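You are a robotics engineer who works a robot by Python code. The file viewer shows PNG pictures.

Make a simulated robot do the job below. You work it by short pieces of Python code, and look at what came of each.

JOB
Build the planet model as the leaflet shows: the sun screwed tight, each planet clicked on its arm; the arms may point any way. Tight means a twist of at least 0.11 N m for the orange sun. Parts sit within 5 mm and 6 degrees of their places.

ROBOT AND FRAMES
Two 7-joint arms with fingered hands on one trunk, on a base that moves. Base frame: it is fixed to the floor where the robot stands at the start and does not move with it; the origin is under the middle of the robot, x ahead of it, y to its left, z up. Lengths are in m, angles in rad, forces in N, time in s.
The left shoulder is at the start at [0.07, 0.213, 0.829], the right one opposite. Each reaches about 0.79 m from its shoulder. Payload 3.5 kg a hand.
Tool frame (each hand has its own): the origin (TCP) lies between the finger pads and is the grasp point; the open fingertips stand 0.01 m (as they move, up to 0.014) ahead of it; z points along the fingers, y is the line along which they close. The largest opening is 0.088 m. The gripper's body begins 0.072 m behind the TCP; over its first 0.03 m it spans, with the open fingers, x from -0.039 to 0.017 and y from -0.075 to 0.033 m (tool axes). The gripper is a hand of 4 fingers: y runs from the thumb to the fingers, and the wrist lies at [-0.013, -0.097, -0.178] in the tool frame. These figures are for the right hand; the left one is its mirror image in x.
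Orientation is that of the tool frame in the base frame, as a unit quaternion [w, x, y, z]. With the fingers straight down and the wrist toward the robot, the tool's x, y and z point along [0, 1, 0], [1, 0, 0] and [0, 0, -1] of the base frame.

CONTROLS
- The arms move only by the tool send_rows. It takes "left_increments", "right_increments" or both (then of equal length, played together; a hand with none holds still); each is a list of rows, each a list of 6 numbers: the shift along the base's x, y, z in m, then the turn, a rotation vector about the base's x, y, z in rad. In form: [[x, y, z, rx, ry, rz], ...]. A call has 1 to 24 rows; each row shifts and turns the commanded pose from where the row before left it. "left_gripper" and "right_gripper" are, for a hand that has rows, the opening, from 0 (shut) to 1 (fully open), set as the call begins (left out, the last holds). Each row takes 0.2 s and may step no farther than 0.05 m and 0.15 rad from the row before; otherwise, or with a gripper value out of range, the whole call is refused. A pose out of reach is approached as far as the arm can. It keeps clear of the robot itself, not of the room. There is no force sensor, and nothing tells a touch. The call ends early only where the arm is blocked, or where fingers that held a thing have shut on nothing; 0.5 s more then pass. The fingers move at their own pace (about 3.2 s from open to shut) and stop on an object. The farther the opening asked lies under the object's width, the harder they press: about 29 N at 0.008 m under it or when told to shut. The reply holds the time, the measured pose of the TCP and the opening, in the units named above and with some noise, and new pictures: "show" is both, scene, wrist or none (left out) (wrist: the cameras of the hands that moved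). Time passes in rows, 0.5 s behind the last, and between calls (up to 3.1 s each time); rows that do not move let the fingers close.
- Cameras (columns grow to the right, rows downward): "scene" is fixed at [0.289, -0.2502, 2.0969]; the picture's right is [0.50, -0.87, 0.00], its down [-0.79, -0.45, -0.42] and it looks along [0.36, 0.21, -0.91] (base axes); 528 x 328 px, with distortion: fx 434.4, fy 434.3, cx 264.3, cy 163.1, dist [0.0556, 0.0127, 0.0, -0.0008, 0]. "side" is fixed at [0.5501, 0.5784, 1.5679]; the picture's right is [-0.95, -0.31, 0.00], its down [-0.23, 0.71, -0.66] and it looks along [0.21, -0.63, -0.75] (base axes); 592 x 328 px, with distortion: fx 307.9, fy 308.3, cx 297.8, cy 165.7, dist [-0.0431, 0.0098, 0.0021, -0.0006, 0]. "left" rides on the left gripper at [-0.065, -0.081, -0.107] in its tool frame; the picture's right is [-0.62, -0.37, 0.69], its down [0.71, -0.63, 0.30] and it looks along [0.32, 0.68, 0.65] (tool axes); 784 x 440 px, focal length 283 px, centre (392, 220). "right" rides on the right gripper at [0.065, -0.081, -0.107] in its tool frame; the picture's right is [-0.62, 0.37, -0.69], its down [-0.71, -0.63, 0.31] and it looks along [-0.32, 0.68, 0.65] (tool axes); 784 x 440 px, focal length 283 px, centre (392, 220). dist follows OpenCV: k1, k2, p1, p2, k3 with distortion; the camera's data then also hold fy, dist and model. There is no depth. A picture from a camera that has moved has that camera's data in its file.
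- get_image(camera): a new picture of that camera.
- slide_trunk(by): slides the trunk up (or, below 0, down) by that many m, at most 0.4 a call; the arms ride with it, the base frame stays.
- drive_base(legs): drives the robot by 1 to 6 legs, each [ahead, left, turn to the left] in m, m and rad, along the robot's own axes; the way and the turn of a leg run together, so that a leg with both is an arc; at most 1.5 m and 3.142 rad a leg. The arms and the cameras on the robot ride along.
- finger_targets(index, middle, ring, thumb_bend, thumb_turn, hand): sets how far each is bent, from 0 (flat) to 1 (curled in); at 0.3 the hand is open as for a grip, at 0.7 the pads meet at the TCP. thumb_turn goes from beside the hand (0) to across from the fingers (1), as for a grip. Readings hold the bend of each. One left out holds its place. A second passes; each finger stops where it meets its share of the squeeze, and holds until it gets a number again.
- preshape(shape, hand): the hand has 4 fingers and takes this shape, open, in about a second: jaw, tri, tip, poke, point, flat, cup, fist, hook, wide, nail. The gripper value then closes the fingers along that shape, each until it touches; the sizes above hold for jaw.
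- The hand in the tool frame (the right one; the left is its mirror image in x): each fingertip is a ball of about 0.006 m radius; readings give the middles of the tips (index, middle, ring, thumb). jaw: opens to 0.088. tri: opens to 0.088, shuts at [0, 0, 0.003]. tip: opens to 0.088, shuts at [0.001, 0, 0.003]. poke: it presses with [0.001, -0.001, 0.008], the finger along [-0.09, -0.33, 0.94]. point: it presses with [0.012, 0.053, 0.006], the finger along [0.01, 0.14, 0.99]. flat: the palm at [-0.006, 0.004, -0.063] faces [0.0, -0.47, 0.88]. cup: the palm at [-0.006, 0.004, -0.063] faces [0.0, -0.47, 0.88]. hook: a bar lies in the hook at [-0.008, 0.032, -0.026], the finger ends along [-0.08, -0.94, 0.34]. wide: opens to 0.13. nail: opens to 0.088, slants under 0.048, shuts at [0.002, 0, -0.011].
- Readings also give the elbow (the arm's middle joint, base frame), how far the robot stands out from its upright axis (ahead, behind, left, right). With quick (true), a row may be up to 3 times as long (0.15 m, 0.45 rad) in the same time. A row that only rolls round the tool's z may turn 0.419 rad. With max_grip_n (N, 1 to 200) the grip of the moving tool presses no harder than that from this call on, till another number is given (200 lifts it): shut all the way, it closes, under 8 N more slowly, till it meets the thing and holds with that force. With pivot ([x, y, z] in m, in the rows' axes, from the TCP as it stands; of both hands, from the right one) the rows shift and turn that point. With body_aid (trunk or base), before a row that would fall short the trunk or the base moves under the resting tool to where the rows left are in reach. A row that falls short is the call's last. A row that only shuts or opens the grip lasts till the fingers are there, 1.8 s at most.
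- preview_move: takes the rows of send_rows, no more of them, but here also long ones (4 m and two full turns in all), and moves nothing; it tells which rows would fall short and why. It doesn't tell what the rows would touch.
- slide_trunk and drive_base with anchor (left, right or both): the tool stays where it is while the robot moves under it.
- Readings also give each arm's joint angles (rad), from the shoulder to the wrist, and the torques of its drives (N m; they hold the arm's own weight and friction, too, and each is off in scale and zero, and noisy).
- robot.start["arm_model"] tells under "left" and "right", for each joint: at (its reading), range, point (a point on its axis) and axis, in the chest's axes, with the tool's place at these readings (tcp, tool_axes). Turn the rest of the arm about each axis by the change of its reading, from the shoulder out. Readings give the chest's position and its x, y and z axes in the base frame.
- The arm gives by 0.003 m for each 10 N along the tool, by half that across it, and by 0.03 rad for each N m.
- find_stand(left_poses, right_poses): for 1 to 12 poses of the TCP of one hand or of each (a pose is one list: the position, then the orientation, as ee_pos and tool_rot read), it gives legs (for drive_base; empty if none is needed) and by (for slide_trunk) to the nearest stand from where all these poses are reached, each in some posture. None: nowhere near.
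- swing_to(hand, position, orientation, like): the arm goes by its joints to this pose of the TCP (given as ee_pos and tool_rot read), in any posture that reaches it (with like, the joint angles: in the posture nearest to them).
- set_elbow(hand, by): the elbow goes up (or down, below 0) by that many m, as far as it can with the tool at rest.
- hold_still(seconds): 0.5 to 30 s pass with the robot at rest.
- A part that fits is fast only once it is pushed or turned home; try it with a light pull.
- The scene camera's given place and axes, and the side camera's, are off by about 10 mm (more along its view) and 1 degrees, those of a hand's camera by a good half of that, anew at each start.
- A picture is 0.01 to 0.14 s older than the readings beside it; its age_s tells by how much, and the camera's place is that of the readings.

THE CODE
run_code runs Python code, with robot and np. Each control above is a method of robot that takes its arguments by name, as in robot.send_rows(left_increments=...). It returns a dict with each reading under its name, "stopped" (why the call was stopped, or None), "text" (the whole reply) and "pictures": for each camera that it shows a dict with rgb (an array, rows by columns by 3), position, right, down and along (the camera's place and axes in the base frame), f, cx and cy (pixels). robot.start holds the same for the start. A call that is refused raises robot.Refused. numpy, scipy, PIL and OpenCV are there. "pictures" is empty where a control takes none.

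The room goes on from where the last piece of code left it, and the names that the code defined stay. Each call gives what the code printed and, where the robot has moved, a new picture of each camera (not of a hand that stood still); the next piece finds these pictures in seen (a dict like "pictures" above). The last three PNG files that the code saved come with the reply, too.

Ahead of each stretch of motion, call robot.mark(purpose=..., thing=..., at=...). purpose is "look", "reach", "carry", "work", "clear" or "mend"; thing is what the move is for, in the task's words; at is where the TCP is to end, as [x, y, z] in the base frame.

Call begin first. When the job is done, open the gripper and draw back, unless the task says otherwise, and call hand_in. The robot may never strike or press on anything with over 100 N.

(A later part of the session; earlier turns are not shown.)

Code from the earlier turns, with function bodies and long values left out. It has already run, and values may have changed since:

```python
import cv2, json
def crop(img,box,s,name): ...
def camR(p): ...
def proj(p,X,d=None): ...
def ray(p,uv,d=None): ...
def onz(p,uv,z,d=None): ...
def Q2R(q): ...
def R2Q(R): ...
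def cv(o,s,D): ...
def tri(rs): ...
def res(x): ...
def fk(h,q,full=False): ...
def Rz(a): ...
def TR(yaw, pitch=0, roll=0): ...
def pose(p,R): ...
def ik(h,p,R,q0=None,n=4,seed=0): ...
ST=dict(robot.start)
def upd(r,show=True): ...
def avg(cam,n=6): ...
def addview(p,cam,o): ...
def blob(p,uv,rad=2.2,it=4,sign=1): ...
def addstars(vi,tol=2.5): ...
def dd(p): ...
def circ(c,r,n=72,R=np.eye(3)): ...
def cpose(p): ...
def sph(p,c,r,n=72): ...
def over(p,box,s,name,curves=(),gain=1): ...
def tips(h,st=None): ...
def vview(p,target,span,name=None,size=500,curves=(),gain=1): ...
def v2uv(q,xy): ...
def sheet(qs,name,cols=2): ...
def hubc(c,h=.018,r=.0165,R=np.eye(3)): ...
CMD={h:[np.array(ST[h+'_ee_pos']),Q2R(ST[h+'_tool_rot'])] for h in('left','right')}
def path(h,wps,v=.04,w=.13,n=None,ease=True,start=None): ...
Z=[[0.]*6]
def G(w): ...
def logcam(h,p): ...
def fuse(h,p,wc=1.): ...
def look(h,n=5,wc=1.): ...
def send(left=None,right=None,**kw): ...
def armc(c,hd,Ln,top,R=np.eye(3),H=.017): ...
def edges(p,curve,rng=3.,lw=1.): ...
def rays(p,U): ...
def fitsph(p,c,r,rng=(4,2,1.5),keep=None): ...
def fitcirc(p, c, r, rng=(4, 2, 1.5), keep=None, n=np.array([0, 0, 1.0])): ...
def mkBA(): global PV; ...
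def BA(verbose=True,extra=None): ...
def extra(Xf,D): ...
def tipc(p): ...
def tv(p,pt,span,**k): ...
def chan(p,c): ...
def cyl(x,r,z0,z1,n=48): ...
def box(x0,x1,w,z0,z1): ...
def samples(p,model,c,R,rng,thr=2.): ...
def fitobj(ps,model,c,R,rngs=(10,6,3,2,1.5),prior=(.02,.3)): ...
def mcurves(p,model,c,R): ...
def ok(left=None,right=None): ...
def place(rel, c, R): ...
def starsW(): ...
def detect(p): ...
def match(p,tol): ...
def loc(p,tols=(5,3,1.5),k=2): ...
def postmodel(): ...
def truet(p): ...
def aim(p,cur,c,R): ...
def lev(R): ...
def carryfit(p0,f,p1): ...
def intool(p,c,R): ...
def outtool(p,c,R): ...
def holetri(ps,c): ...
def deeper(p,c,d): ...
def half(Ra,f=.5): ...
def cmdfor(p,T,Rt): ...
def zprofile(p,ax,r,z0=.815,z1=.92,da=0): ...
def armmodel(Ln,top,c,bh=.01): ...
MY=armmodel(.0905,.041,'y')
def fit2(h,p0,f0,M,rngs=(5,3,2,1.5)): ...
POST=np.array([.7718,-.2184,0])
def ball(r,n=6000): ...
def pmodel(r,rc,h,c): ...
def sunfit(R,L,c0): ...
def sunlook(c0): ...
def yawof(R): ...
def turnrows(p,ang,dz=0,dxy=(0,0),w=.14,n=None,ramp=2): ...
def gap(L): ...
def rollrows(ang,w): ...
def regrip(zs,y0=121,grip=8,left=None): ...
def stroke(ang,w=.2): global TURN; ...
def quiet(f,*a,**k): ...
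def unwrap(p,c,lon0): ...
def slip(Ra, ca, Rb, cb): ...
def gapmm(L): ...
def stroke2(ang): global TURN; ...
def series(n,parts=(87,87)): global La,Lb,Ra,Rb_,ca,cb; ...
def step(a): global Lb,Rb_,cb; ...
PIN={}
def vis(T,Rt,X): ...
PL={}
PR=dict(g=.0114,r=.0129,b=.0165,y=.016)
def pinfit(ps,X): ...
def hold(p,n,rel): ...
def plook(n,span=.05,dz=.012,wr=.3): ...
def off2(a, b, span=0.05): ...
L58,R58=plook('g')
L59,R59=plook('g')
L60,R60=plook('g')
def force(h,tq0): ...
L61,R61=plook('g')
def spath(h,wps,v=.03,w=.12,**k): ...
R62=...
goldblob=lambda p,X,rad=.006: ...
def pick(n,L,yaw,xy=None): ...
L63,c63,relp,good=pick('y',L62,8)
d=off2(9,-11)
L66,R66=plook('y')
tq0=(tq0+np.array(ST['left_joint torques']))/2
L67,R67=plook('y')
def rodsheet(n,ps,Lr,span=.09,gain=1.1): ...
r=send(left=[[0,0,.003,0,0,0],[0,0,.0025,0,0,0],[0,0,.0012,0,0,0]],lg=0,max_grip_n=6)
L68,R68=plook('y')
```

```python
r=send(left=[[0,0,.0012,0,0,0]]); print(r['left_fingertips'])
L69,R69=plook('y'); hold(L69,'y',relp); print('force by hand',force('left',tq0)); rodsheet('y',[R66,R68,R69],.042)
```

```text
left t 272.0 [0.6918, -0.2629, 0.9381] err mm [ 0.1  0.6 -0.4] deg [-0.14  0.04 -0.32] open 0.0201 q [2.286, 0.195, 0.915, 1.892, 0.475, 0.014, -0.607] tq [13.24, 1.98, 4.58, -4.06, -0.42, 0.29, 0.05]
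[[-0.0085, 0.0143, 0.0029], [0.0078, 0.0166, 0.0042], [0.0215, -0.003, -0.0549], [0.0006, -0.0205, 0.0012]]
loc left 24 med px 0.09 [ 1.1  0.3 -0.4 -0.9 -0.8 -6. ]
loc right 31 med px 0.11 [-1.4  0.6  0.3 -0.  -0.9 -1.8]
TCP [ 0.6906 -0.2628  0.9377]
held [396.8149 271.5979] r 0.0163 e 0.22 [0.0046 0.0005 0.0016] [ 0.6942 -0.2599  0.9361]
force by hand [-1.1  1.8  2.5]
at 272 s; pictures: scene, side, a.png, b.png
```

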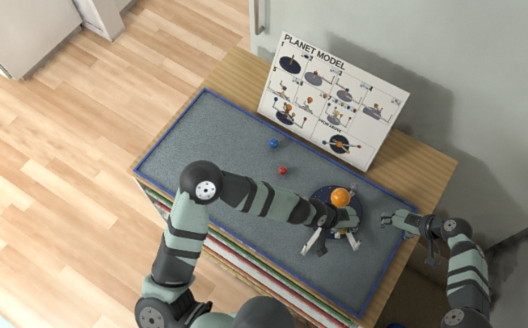

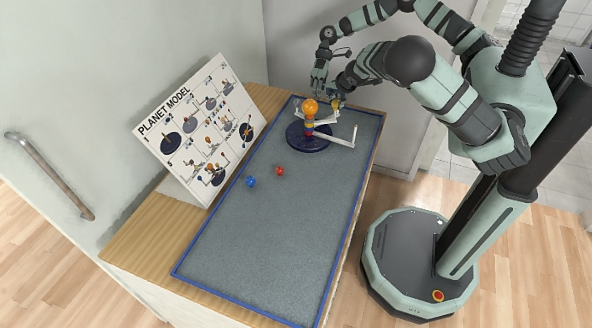

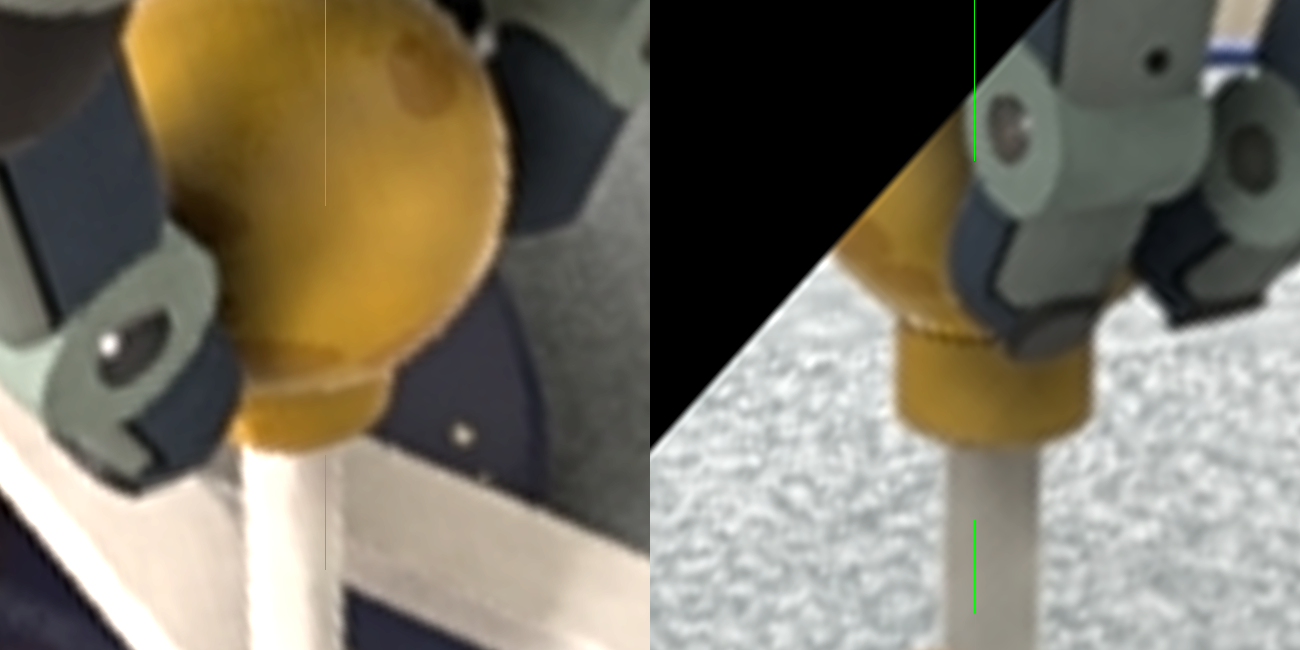

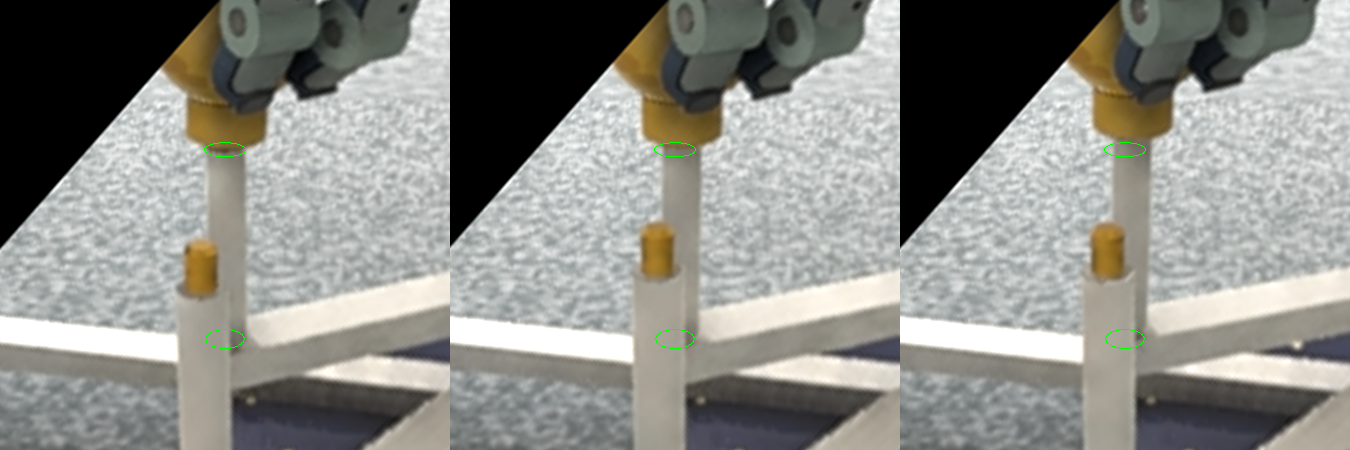

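```python
def track(p0,p1,X,half=(5,5),ch=None):
    # shift (sideways, up) in mm of the patch around X between two pictures of a still camera
    q=dict(p1); [q.__setitem__(k,p0[k]) for k in('position','right','down','along','dv')]
    A=np.array(vview(p0,X,.04,size=400)['im']).astype(np.float32); B=np.array(vview(q,X,.04,size=400)['im']).astype(np.float32)
    f=(lambda I:cv2.GaussianBlur(I,(0,0),3)) if ch is None else (lambda I:(I[...,ch[0]]-I[...,ch[1]])/(I.sum(2)+60))
    A,B=f(A),f(B); hx,hy=half[0]*10,half[1]*10; m=cv2.matchTemplate(B[200-hy-70:200+hy+70,200-hx-30:200+hx+30],A[200-hy:200+hy,200-hx:200+hx],cv2.TM_CCOEFF_NORMED)
    y,x=np.unravel_index(m.argmax(),m.shape); v=X-cpose(p0)[0]; ce=np.hypot(*v[:2])/np.linalg.norm(v); return np.array([(x-30)/10,-(y-70)/10/ce,m.max()]).round(2)
Xb=PIN['y']+(POST-PIN['y']*[1,1,0])*.06-[0,0,.045]
for p in(R67,R68,R69): print('collar',track(R66,p,PIN['y']+[0,0,.001],(10,4),(0,2)),'beam',track(R66,p,Xb,(4,8)))
Xg=PIN['g']-[0,0,.027]
for p in(R59,R60,R61,R62): print('grey collar',track(R58,p,PIN['g']+[0,0,.002],(8,3)),'beam',track(R58,p,Xg+(POST-PIN['g']*[1,1,0])*.1,(8,5)))
sheet([vview(p,PIN['y']+[0,0,-.022],.07,size=450,gain=1.1) for p in(R66,R67,R68,R69)]+[vview(p,PIN['y']+[0,0,-.022],.07,size=450,gain=1.3) for p in(L68,L69)],'b.png',3)
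```

```text
collar [ 0.2  -3.72  1.  ] beam [ 1.   -1.96  0.98]
collar [1.2  0.32 1.  ] beam [0.9  1.27 0.96]
collar [1.3  1.91 1.  ] beam [0.5  2.65 0.92]
grey collar [ 0.   -2.91  0.97] beam [ 1.3  -0.86  0.91]
grey collar [ 0.   -3.74  0.97] beam [ 2.   -0.97  0.9 ]
grey collar [-0.9  -1.45  0.98] beam [0.8  1.07 0.89]
grey collar [ 0.   -2.8   0.96] beam [ 1.1  -0.54  0.93]
at 272 s; pictures: b.png
```

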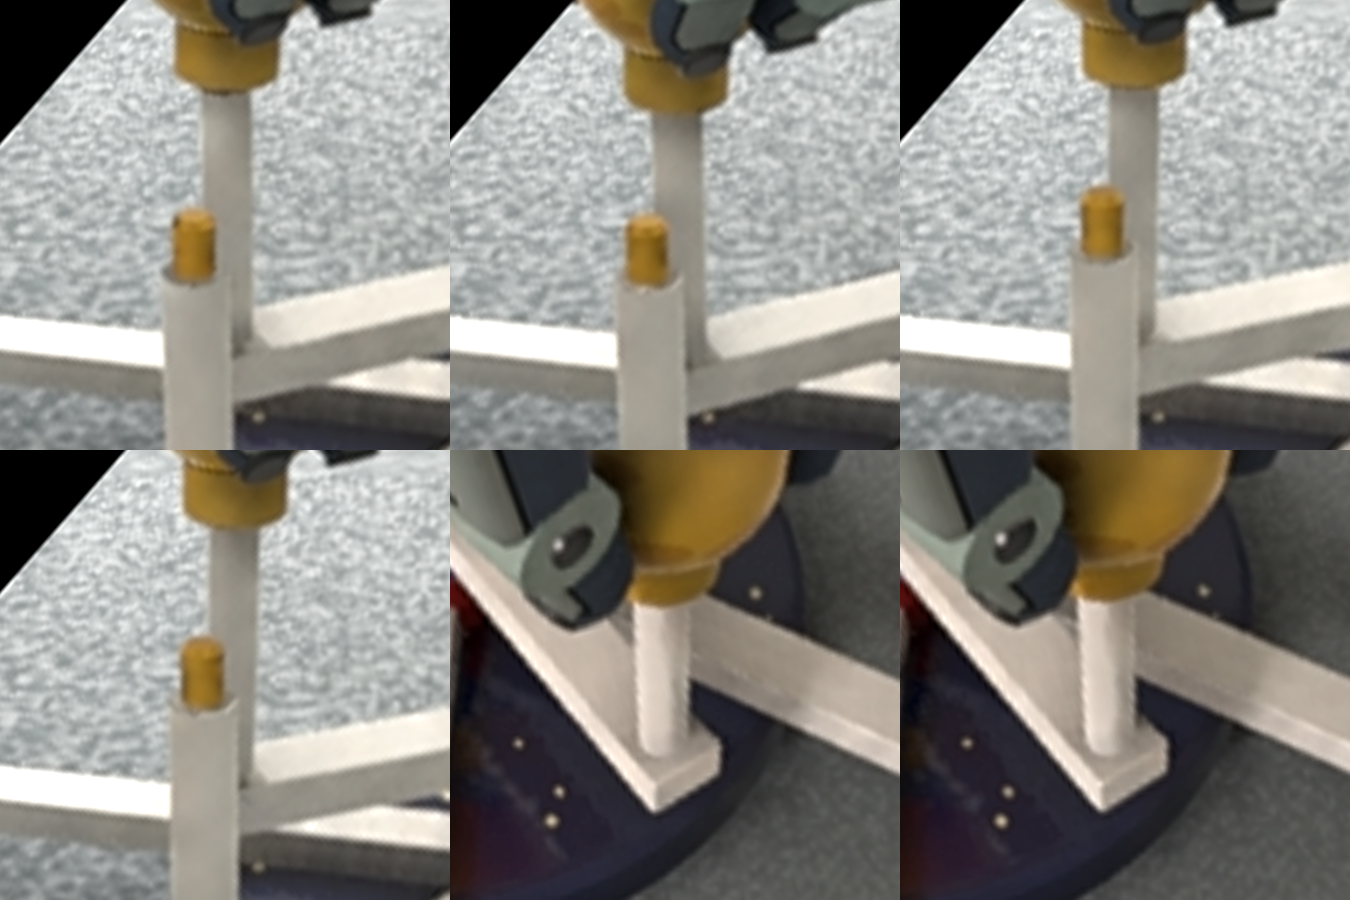

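```python
def rodlen(L,n,M,Ln,hd0):
    c,rel=quiet(hold,L,n,relp); d=(c-POST)[:2]; hd_=np.degrees(np.arctan2(d[1],d[0]))
    return vview(L,c-[0,0,.04],.07,size=500,gain=1.3,curves=[c,c-[0,0,PR[n]+.007],c-[0,0,PR[n]+.007+.042]])
sheet([rodlen(L,'y',MY,.0905,209) for L in(L66,L67,L68,L69)],'b.png',2)
```

```text
at 272 s; pictures: b.png
```

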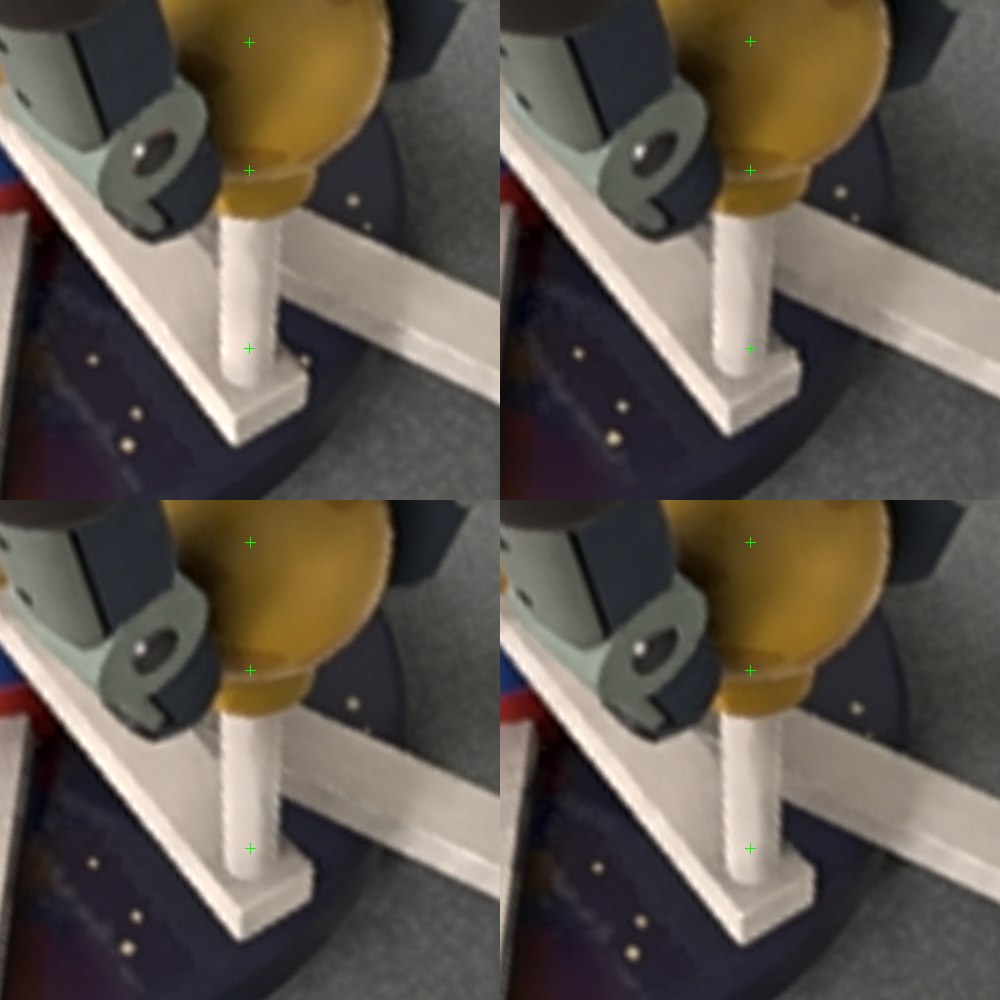

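```python
r=send(left=[[.0004,.0002,.001,0,0,0]]*2); print(r['left_fingertips'])
L70,R70=plook('y'); hold(L70,'y',relp); print('force by hand',force('left',tq0))
for p in(R69,R70): print('collar',track(R66,p,PIN['y']+[0,0,.001],(10,4),(0,2)),'beam',track(R66,p,Xb,(4,8)))
sheet([vview(p,PIN['y']+[0,0,-.02],.07,size=450,gain=1.1) for p in(R66,R69,R70)],'b.png',3)
```

```text
left t 273.1 [0.6915, -0.2632, 0.9391] err mm [-1.  -0.1 -1.4] deg [-0.19  0.15 -0.21] open 0.0201 q [2.29, 0.194, 0.916, 1.89, 0.478, 0.009, -0.604] tq [13.72, 0.87, 5.8, -3.77, -0.95, 0.25, 0.13]
[[-0.0085, 0.0143, 0.0029], [0.0078, 0.0166, 0.0042], [0.0215, -0.003, -0.0549], [0.0006, -0.0205, 0.0012]]
loc left 24 med px 0.10 [ 1.2 -0.2 -1.1 -1.  -0.7 -4.9]
loc right 30 med px 0.11 [-1.5  0.6  0.4 -0.  -0.8 -1.8]
TCP [ 0.6908 -0.2631  0.9394]
held [396.8653 272.0576] r 0.0162 e 0.20 [0.0047 0.0003 0.0016] [ 0.6944 -0.2599  0.9377]
force by hand [-2.1 -0.1  3.1]
collar [1.3  1.91 1.  ] beam [0.5  2.65 0.92]
collar [1.5  3.08 1.  ] beam [0.2  4.26 0.88]
at 273 s; pictures: scene, side, a.png, b.png
```

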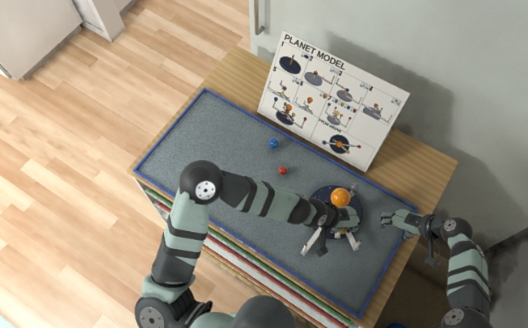

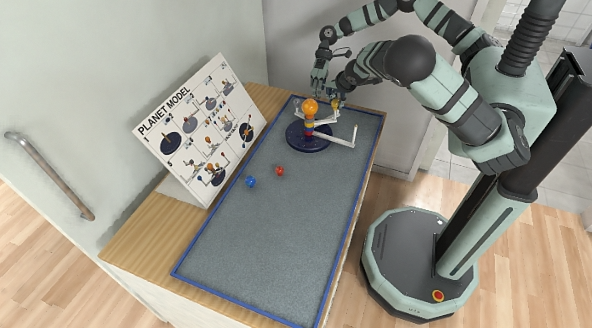

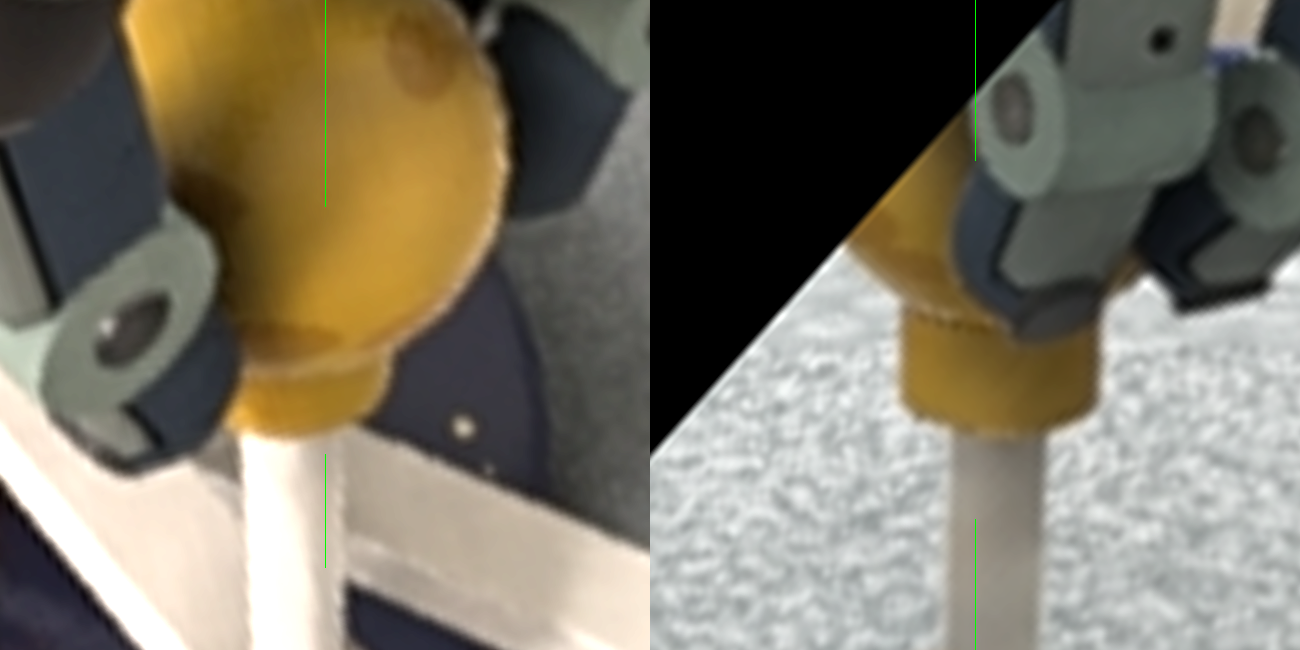

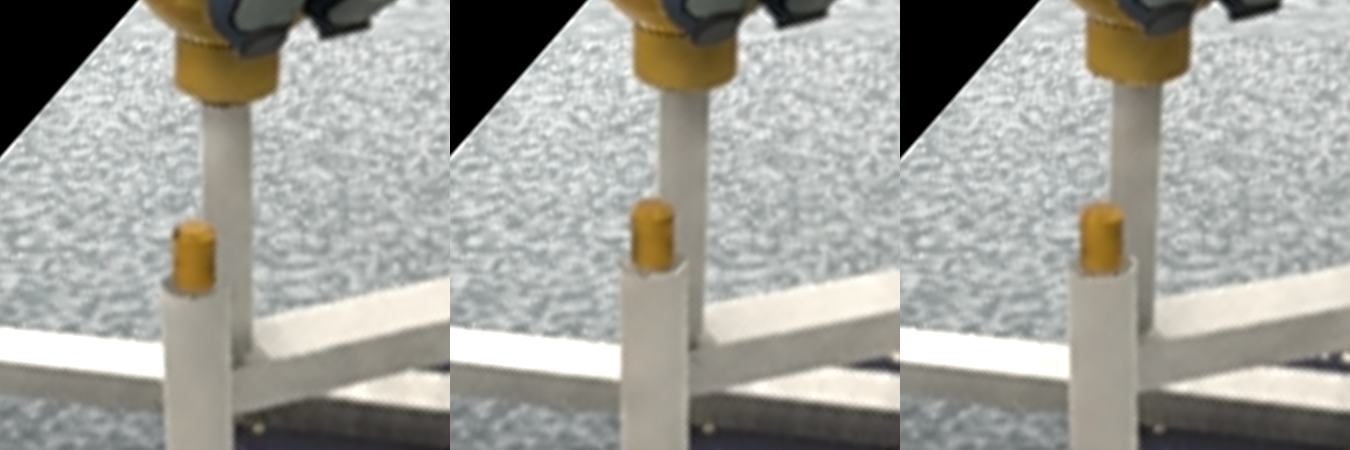

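```python
robot.mark(purpose='clear',thing='yellow planet',at=[PIN['y'][0],PIN['y'][1],.98])
r=send(left=[[-.0006,-.0005,-.003,0,0,0]]*2,quiet=True)
r=send(left=Z,lg=G(.042)); print(r['left_fingertips'])
BP=PL['b'][0]*[1,1,0]
rows=spath('left',[(CMD['left'][0]+[0,0,.045],None),([.715,-.17,1.0],TR(-38,-1)),([.85,.02,.94],TR(-15,-1)),(BP+[0,0,.89],TR(-10,-1)),(BP+[0,0,.86],TR(-10,-1))],v=.04,w=.14,ramp=3); print(len(rows))
robot.mark(purpose='reach',thing='blue planet',at=[BP[0],BP[1],.83])
if r['left_opening']>.038 and ok(rows):
    r=send(left=rows); print(r['left_fingertips'])
    L71=look('left'); R71=look('right',wc=.3); loc(R71)
    c,uv,r_,e=fitsph(L71,PL['b'][0],PR['b'],rng=(5,3,1.5)); print(c,r_,e,onz(L71,uv,.8288,dd(L71)),truet(L71)[0])
    print('collar',track(R66,R71,PIN['y']+[0,0,.001],(10,4),(0,2)),'beam',track(R66,R71,Xb,(4,8)))
    sheet([vview(L71,PL['b'][0],.08,size=600,gain=1.3,curves=[sph(L71,c,PR['b'])]),vview(R71,POST+[-.02,0,.92],.2,size=600)],'a.png')
```

```text
left t 276.1 [0.6917, -0.2642, 0.9319] err mm [ 0.4 -0.1 -2.6] deg [-0.18  0.14 -0.32] open 0.0416 q [2.278, 0.19, 0.911, 1.894, 0.471, 0.024, -0.606] tq [12.68, 1.24, 4.43, -3.41, -0.64, 0.31, 0.05]
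[[-0.0073, 0.0269, 0.0046], [0.0074, 0.0269, 0.0027], [0.021, -0.0065, -0.0472], [-0.0001, -0.028, 0.0032]]
15
left t 280.1 [0.8778, 0.0554, 0.8582] err mm [-0.7 -0.4 -1.8] deg [ 0.16 -0.07 -0.23] open 0.042 q [1.988, 0.545, 0.595, 1.251, 0.375, -0.147, -0.831] tq [16.99, -3.1, 4.62, -3.6, -0.71, 0.28, 0.08]
[[-0.0073, 0.0269, 0.0046], [0.0074, 0.0269, 0.0027], [0.021, -0.0065, -0.0472], [-0.0001, -0.028, 0.0032]]
loc right 31 med px 0.10 [-0.9  0.1  0.4 -0.  -0.7 -1.5]
[0.88   0.0562 0.8288] 0.01631533675791748 0.204442923000496 [0.88   0.0562 0.8288] [0.8781 0.0553 0.8588]
collar [-0.3  -2.12  0.99] beam [ 0.4  -0.12  0.88]
at 280 s; pictures: scene, left, side, a.png
```

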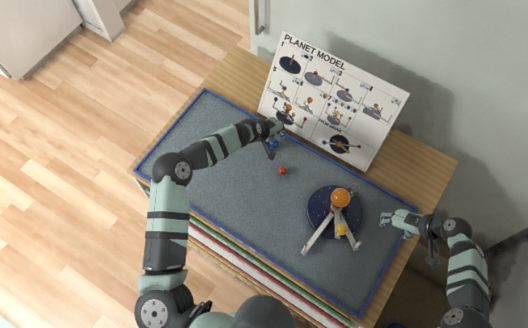

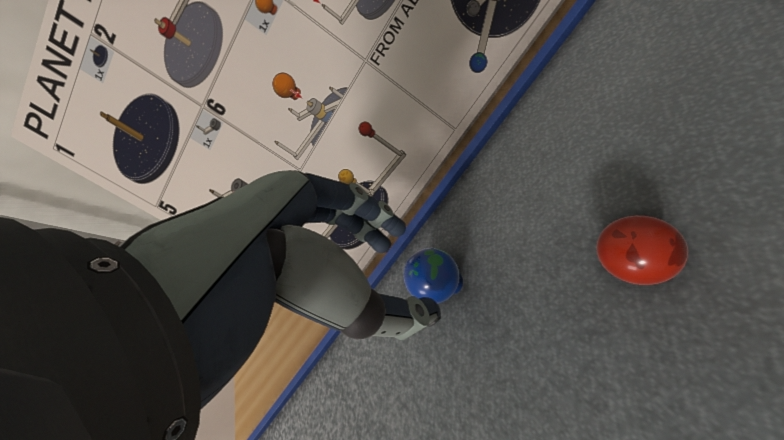

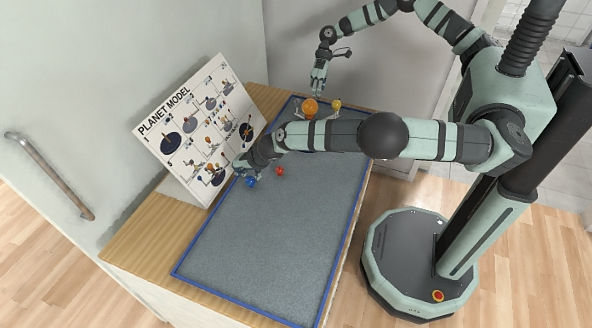

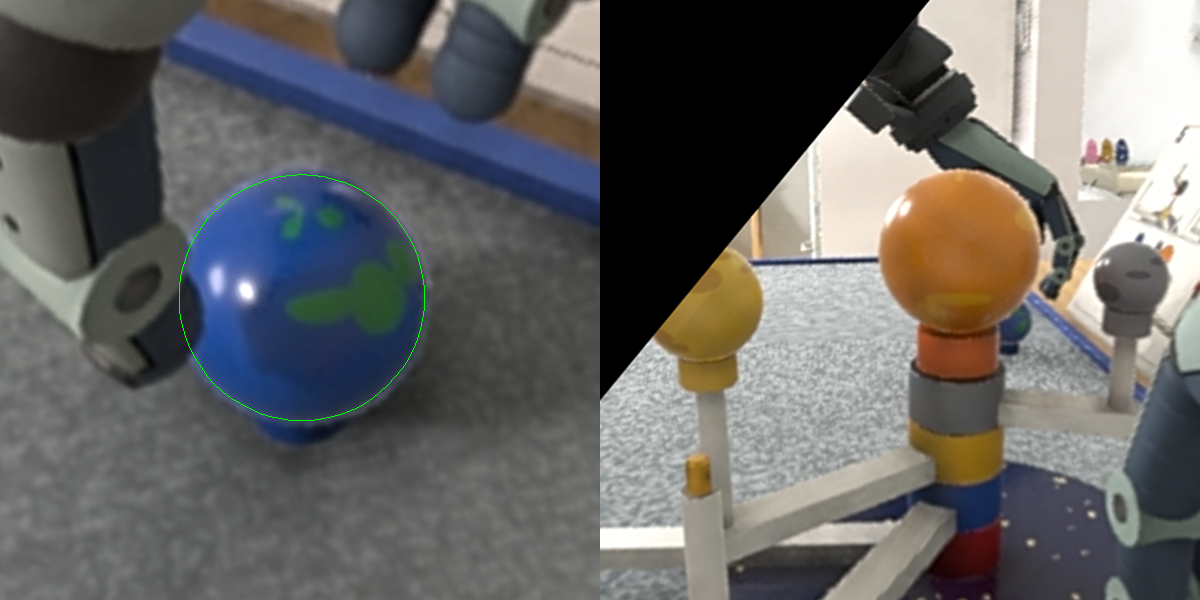

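```python
robot.mark(purpose='reach',thing='blue planet',at=[0.88,0.056,0.830])
L72,c,relp,good=pick('b',L71,-10); print(good,c,relp)
```

```text
left t 281.5 [0.8794, 0.0567, 0.8303] err mm [-0.9  0.3 -1.2] deg [ 0.29 -0.07 -0.41] open 0.0411 q [1.918, 0.534, 0.59, 1.216, 0.328, -0.122, -0.833] tq [16.86, -1.79, 4.19, -3.68, -0.69, 0.28, 0.05]
left t 283.2 [0.8794, 0.0566, 0.8305] err mm [-0.9  0.2 -1. ] deg [ 0.29 -0.07 -0.41] open 0.0219 q [1.918, 0.534, 0.59, 1.216, 0.328, -0.122, -0.833] tq [16.55, -2.22, 4.32, -3.86, -0.8, 0.27, 0.0]
[[-0.0078, 0.0161, 0.0038], [0.0069, 0.0147, 0.0031], [0.0207, -0.0064, -0.0499], [-0.0008, -0.021, 0.0031]]
grip [402.0249 265.5265] 0.0170913047016137 [-0.0002  0.0009  0.0017]
left t 284.5 [0.8806, 0.0564, 0.8476] err mm [ 0.3  0.  -1.9] deg [ 0.29 -0.07 -0.41] open 0.022 q [1.962, 0.536, 0.586, 1.229, 0.351, -0.147, -0.829] tq [17.31, -2.15, 4.27, -4.33, -0.78, 0.23, -0.01]
[[-0.0078, 0.0161, 0.0038], [0.0069, 0.0147, 0.0031], [0.0216, -0.0037, -0.0553], [-0.0008, -0.021, 0.0031]]
held [401.1502 264.6601] r 0.0167 e 0.35 [-0.0002  0.0014  0.0013] [0.8813 0.056  0.8472]
True [0.8813 0.056  0.8472] [-0.0002  0.0014  0.0013]
at 285 s; pictures: scene, left, side, b.png
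```

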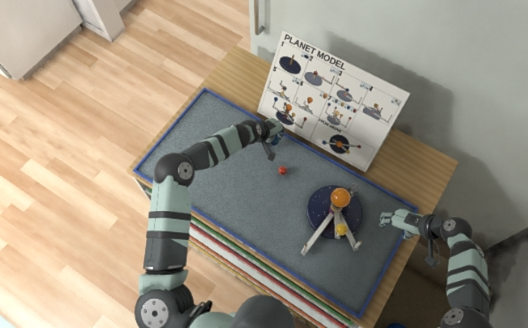

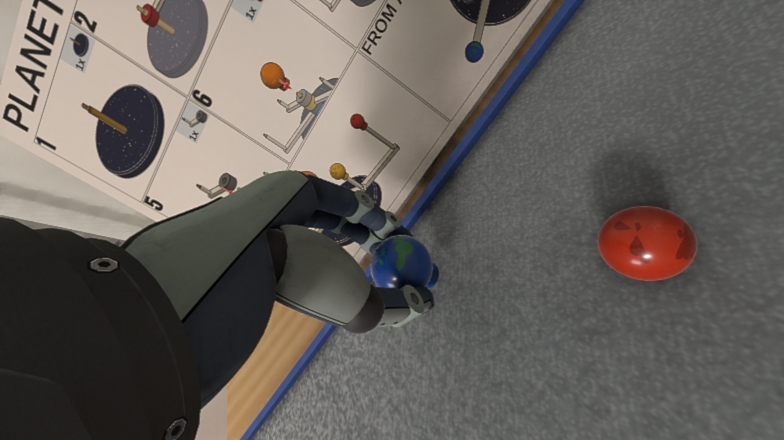

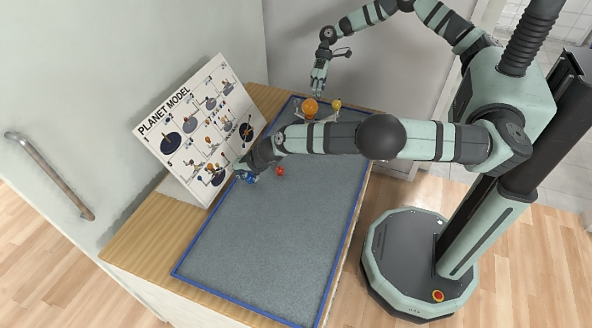

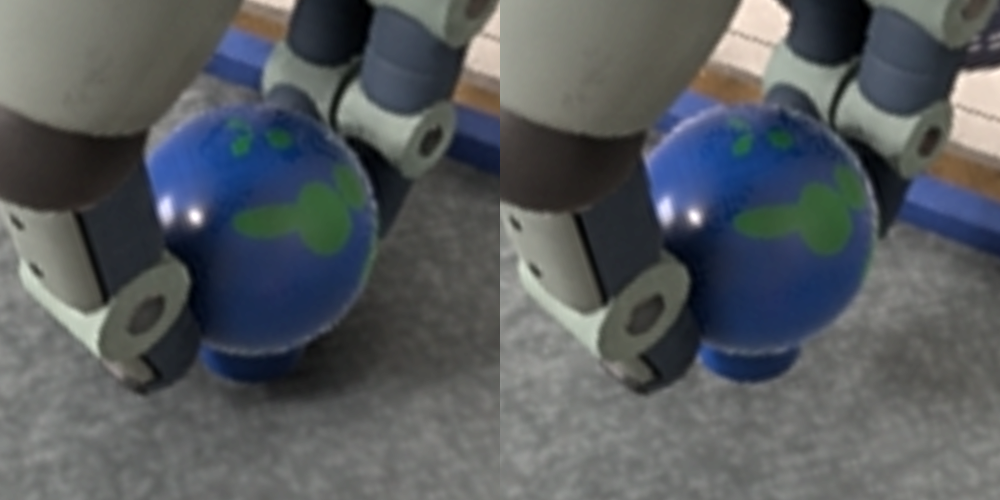

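```python
R72=look('right',8,wc=.3); loc(R72)
rodsheet('b',[R72],.06)
tg=aim(L72,(c,np.eye(3)),PIN['b']+[0,0,.007+PR['b']+.007+.013],Rz(-20) if abs(Rz(90)[0,0])<1e-6 else Rz(np.radians(-20)))
print(tg, yawof(tg[1]) if True else 0)
wps=[(np.array([.85,.0,.93]),TR(-13,-1)),(np.array([.775,-.14,1.012]),TR(-20,-1)),(np.array([.715,-.275,1.008]),TR(-28,-1)),(tg[0]+[0,0,.022],tg[1]),tg]
rows=spath('left',wps,v=.034); print(len(rows),ok(rows)); print((CMD['left'][0]+np.cumsum(np.array(rows)[:,:3],0)).round(3))
```

```text
loc right 31 med px 0.09 [-0.8  0.1  0.3 -0.  -0.4 -1. ]
(array([ 0.6923, -0.3207,  0.9546]), array([[ 0.4972,  0.8675,  0.0144],
       [ 0.8676, -0.4971, -0.0107],
       [-0.0021,  0.0178, -0.9998]])) -29.815399966875326
18 True
[[ 0.878  0.051  0.859]
 [ 0.872  0.041  0.878]
 [ 0.863  0.023  0.903]
 [ 0.852  0.004  0.926]
 [ 0.841 -0.017  0.945]
 [ 0.828 -0.04   0.965]
 [ 0.814 -0.065  0.984]
 [ 0.8   -0.091  0.999]
 [ 0.786 -0.118  1.009]
 [ 0.773 -0.145  1.012]
 [ 0.759 -0.174  1.012]
 [ 0.746 -0.204  1.011]
 [ 0.733 -0.234  1.01 ]
 [ 0.72  -0.263  1.009]
 [ 0.707 -0.292  1.003]
 [ 0.693 -0.318  0.984]
 [ 0.692 -0.321  0.966]
 [ 0.692 -0.321  0.955]]
at 285 s; pictures: scene, side, b.png
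```

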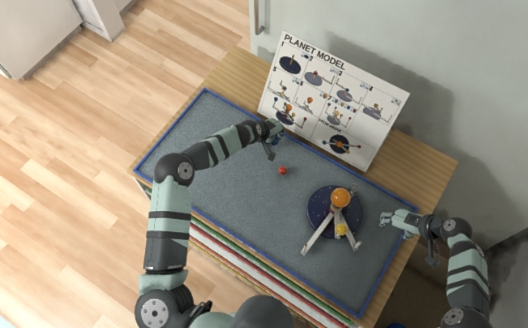

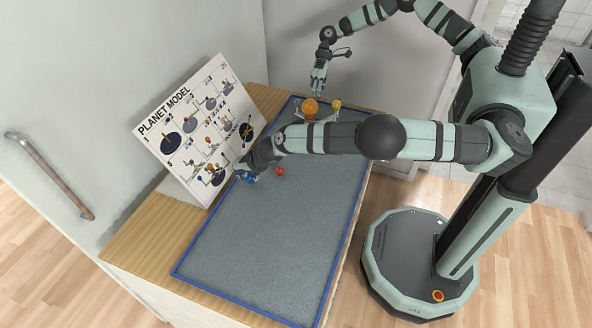

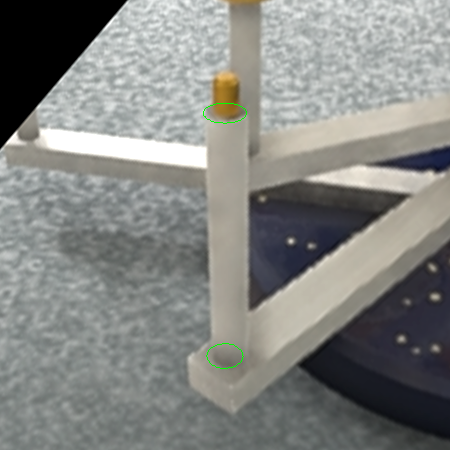

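```python
robot.mark(purpose='carry',thing='blue planet',at=list(map(float,PIN['b']+[0,0,.0245])))
tg=(tg[0]-[0,0,.002],tg[1]); wps[-1]=tg
r=send(left=spath('left',wps,v=.034)); print(r['left_fingertips'])
L73,R73=plook('b',.06,.014)
c,relp=hold(L73,'b',relp); X=pinfit([L73,R73],PIN['b'])
```

```text
left t 289.3 [0.6955, -0.3217, 0.9517] err mm [ 3.2 -1.  -0.9] deg [-0.15 -0.15  0.07] open 0.022 q [2.306, -0.051, 1.03, 1.738, 0.703, 0.019, -0.22] tq [12.48, 4.13, 3.88, -4.32, -0.3, 0.44, 0.04]
[[-0.0078, 0.0161, 0.0038], [0.0069, 0.015, 0.0049], [0.0212, -0.0027, -0.0552], [-0.0008, -0.021, 0.0031]]
loc left 18 med px 0.13 [ 0.7 -0.7 -0.  -0.8 -0.1 -4.2]
loc right 30 med px 0.10 [-0.7 -0.2  0.2  0.1 -0.9 -0.7]
TCP [ 0.6937 -0.322   0.9519]
held [400.679  265.1675] r 0.0166 e 0.31 [0.0002 0.0013 0.0011] [ 0.6949 -0.3225  0.9508]
pin 2 [ 0.6932 -0.321   0.9086] r 0.1293 hd -127.4 [np.float64(0.1), np.float64(0.2)]
at 289 s; pictures: scene, left, side, a.png
```

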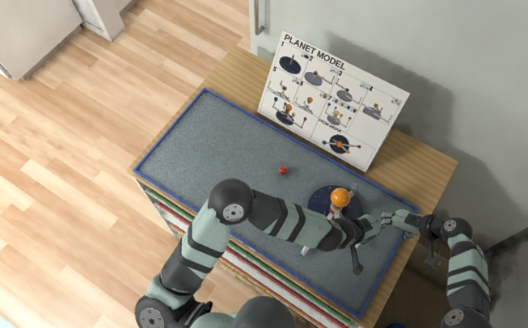

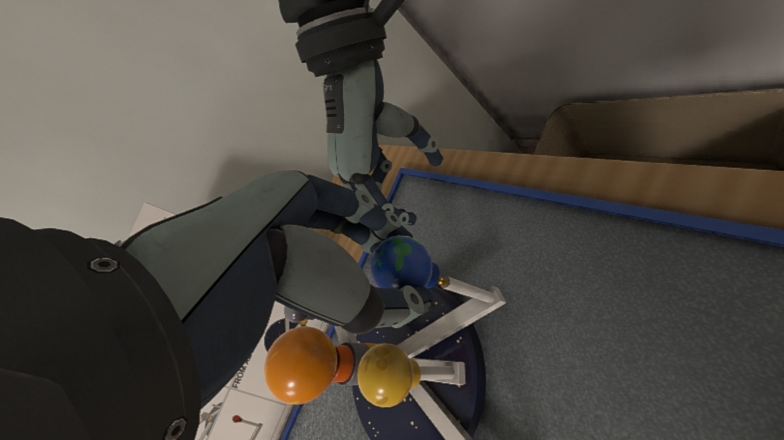

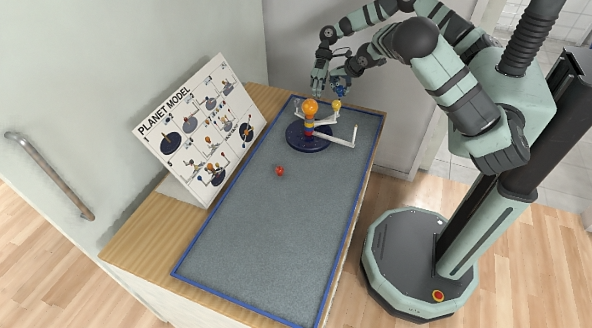

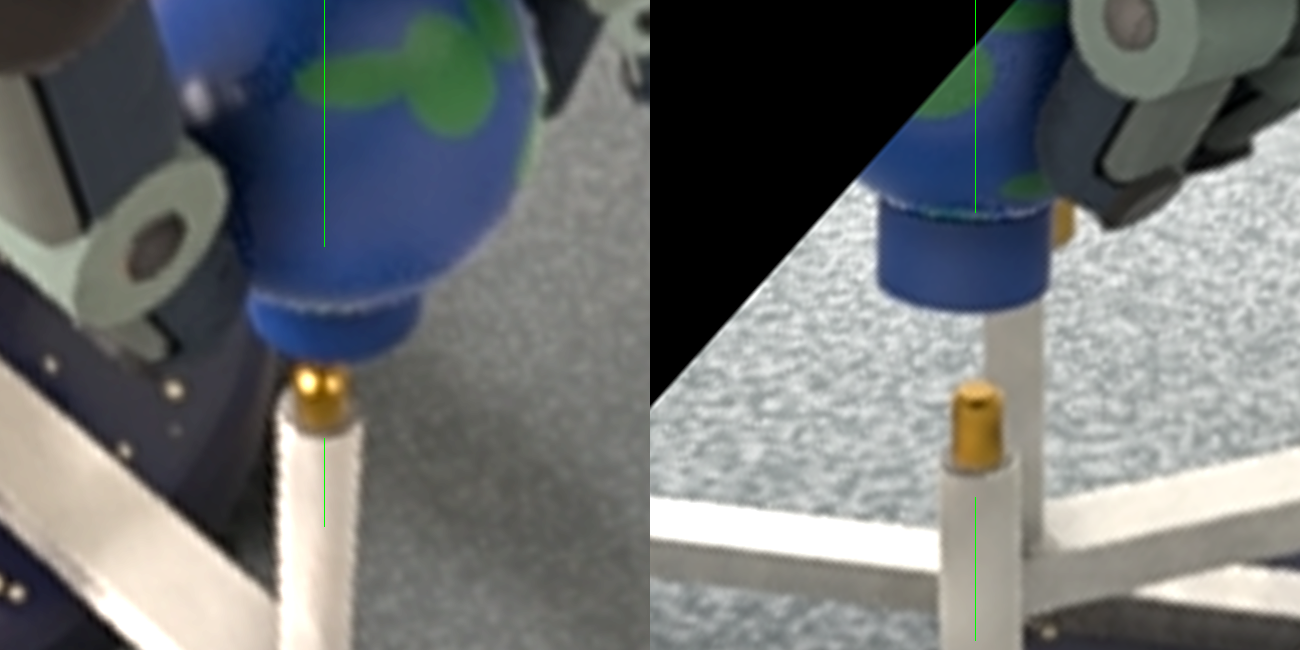

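```python
PIN['b']=X.copy()
d=off2(14,-13,.06)
r=send(left=spath('left',[(CMD['left'][0]-d*.9+[0,0,-.0085],None)],v=.005,ramp=1))
L74,R74=plook('b',.05,.010)
```

```text
offset mm [-1.0603 -1.428 ]
left t 290.1 [0.6944, -0.3205, 0.9442] err mm [ 1.2 -1.1  0.1] deg [-0.15 -0.15  0.07] open 0.0214 q [2.292, -0.052, 1.021, 1.749, 0.696, 0.04, -0.216] tq [12.41, 2.93, 4.28, -4.34, -0.31, 0.42, 0.01]
loc left 14 med px 0.12 [ 0.8 -0.4 -0.  -1.4 -0.5 -5.2]
loc right 30 med px 0.10 [-0.7 -0.2  0.2  0.2 -1.  -0.6]
TCP [ 0.6933 -0.3204  0.9435]
at 290 s; pictures: scene, left, side, a.png
```

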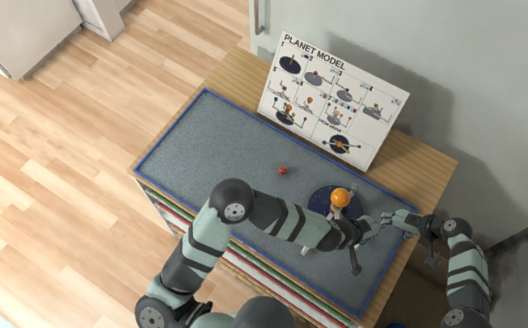

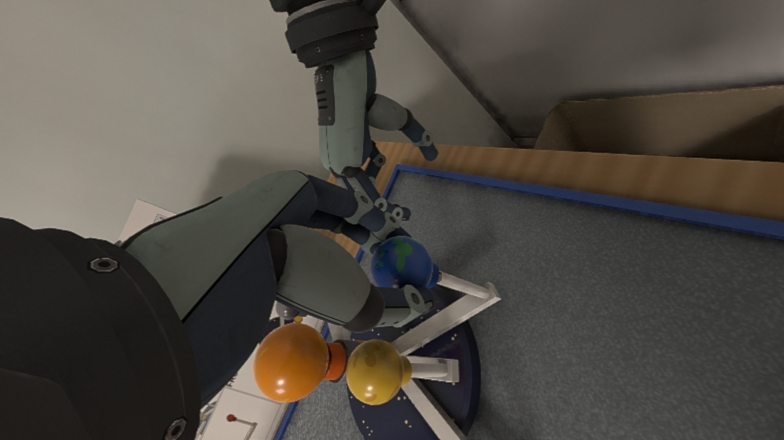

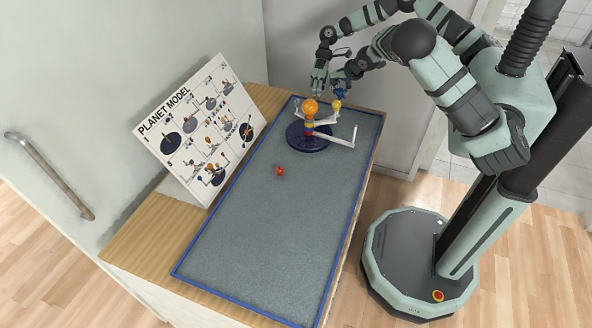

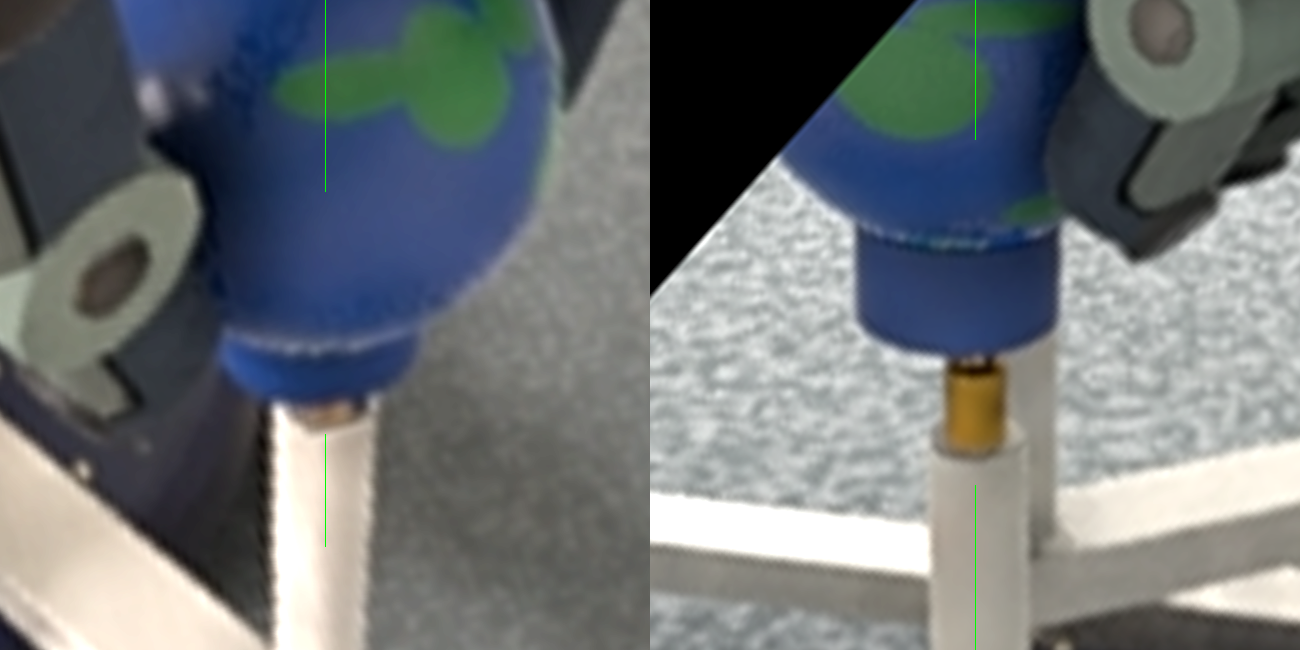

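```python
d=off2(-6,-17.5,.05)
r=send(left=[list(np.r_[-d+[0,0,-.001],0,0,0])])
L75,R75=plook('b',.05,.010); tq0=np.array(ST['left_joint torques'])
```

```text
offset mm [-1.3848  0.3119]
left t 290.5 [0.6961, -0.32, 0.943] err mm [ 1.5 -0.3 -0.1] deg [-0.15 -0.15  0.07] open 0.0211 q [2.288, -0.052, 1.019, 1.745, 0.695, 0.042, -0.218] tq [11.87, 3.26, 4.09, -4.25, -0.37, 0.48, -0.02]
loc left 14 med px 0.15 [ 1.8 -0.6 -0.6 -3.1 -0.9 -4.4]
loc right 31 med px 0.11 [-0.7 -0.2  0.   0.2 -1.1 -0.8]
TCP [ 0.6938 -0.3208  0.9427]
at 291 s; pictures: scene, side, a.png
```

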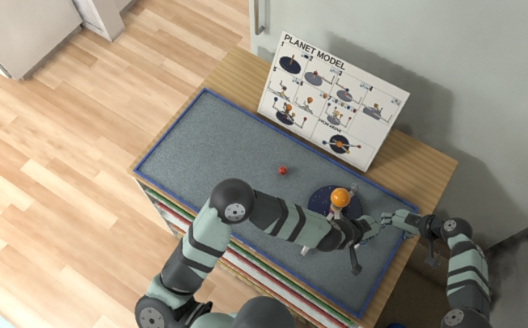

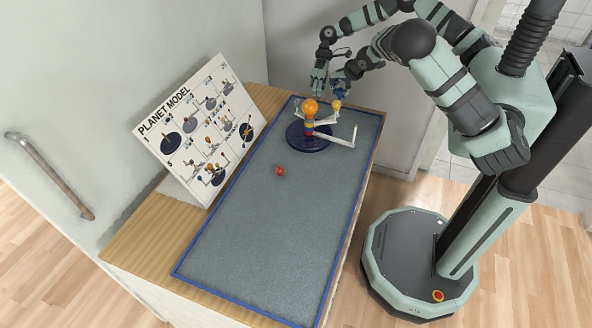

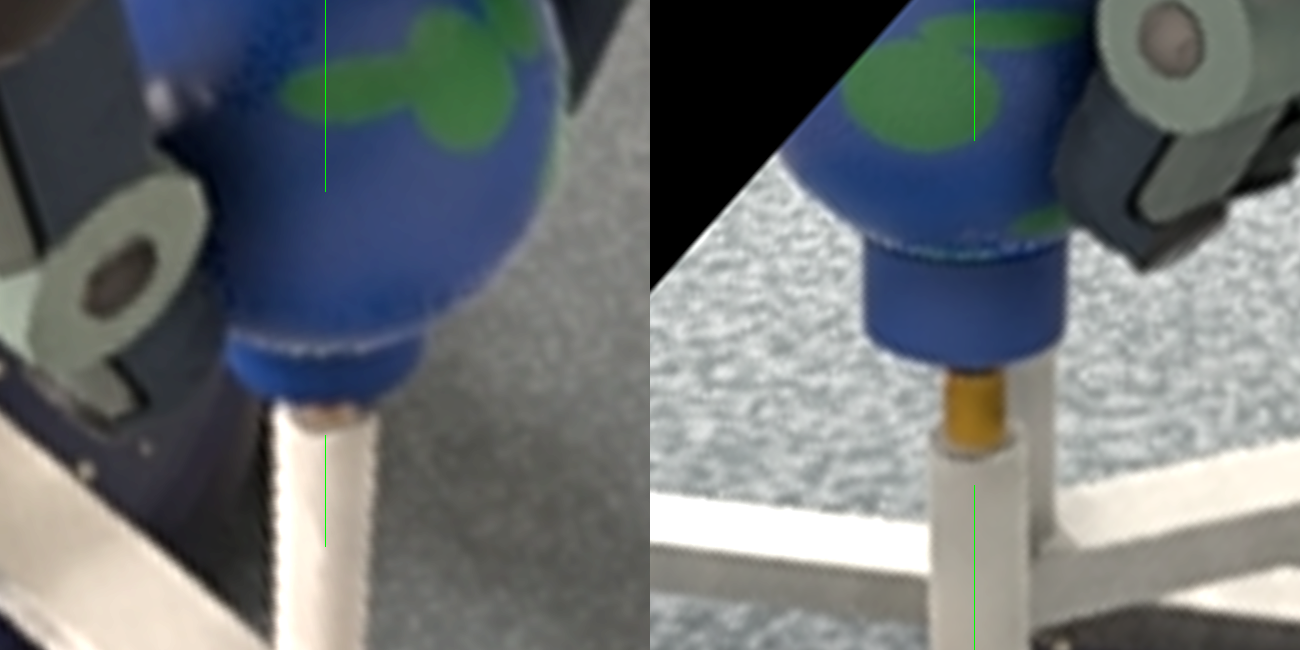

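```python
robot.mark(purpose='work',thing='blue planet',at=list(map(float,PIN['b']+[0,0,.021])))
d=off2(0,-9,.05)
r=send(left=[list(np.r_[-d+[0,0,-.0008],0,0,0])]+[[0,0,-.002,0,0,0]]*3)
L76,R76=plook('b',.05,.008); print(force('left',tq0), r['left_fingertips'])
foot=PIN['b']+[0,0,-.066]
print(track(R75,R76,foot,(7,6)), track(R75,R76,PIN['b']+[0,0,.012],(9,4)))
```

```text
offset mm [-0.6878 -0.0795]
left t 291.8 [0.6966, -0.321, 0.9354] err mm [ 1.3 -1.3 -0.9] deg [-0.15 -0.15  0.07] open 0.0211 q [2.276, -0.058, 1.009, 1.747, 0.688, 0.058, -0.22] tq [12.44, 3.12, 3.92, -4.43, -0.29, 0.35, -0.01]
loc left 10 med px 0.14 [ 1.  -0.3 -1.1 -0.9 -1.  -5.7]
loc right 30 med px 0.12 [-0.8 -0.3  0.1  0.7 -1.2 -1.6]
TCP [ 0.6944 -0.3202  0.9361]
[-0.4  0.5  0.3] [[-0.0061, 0.0162, 0.0046], [0.0074, 0.0153, 0.003], [0.0212, -0.0027, -0.0552], [-0.0008, -0.021, 0.0031]]
[-0.3  -0.27  0.97] [ 0.3  -6.64  0.97]
at 292 s; pictures: scene, left, side, a.png
```

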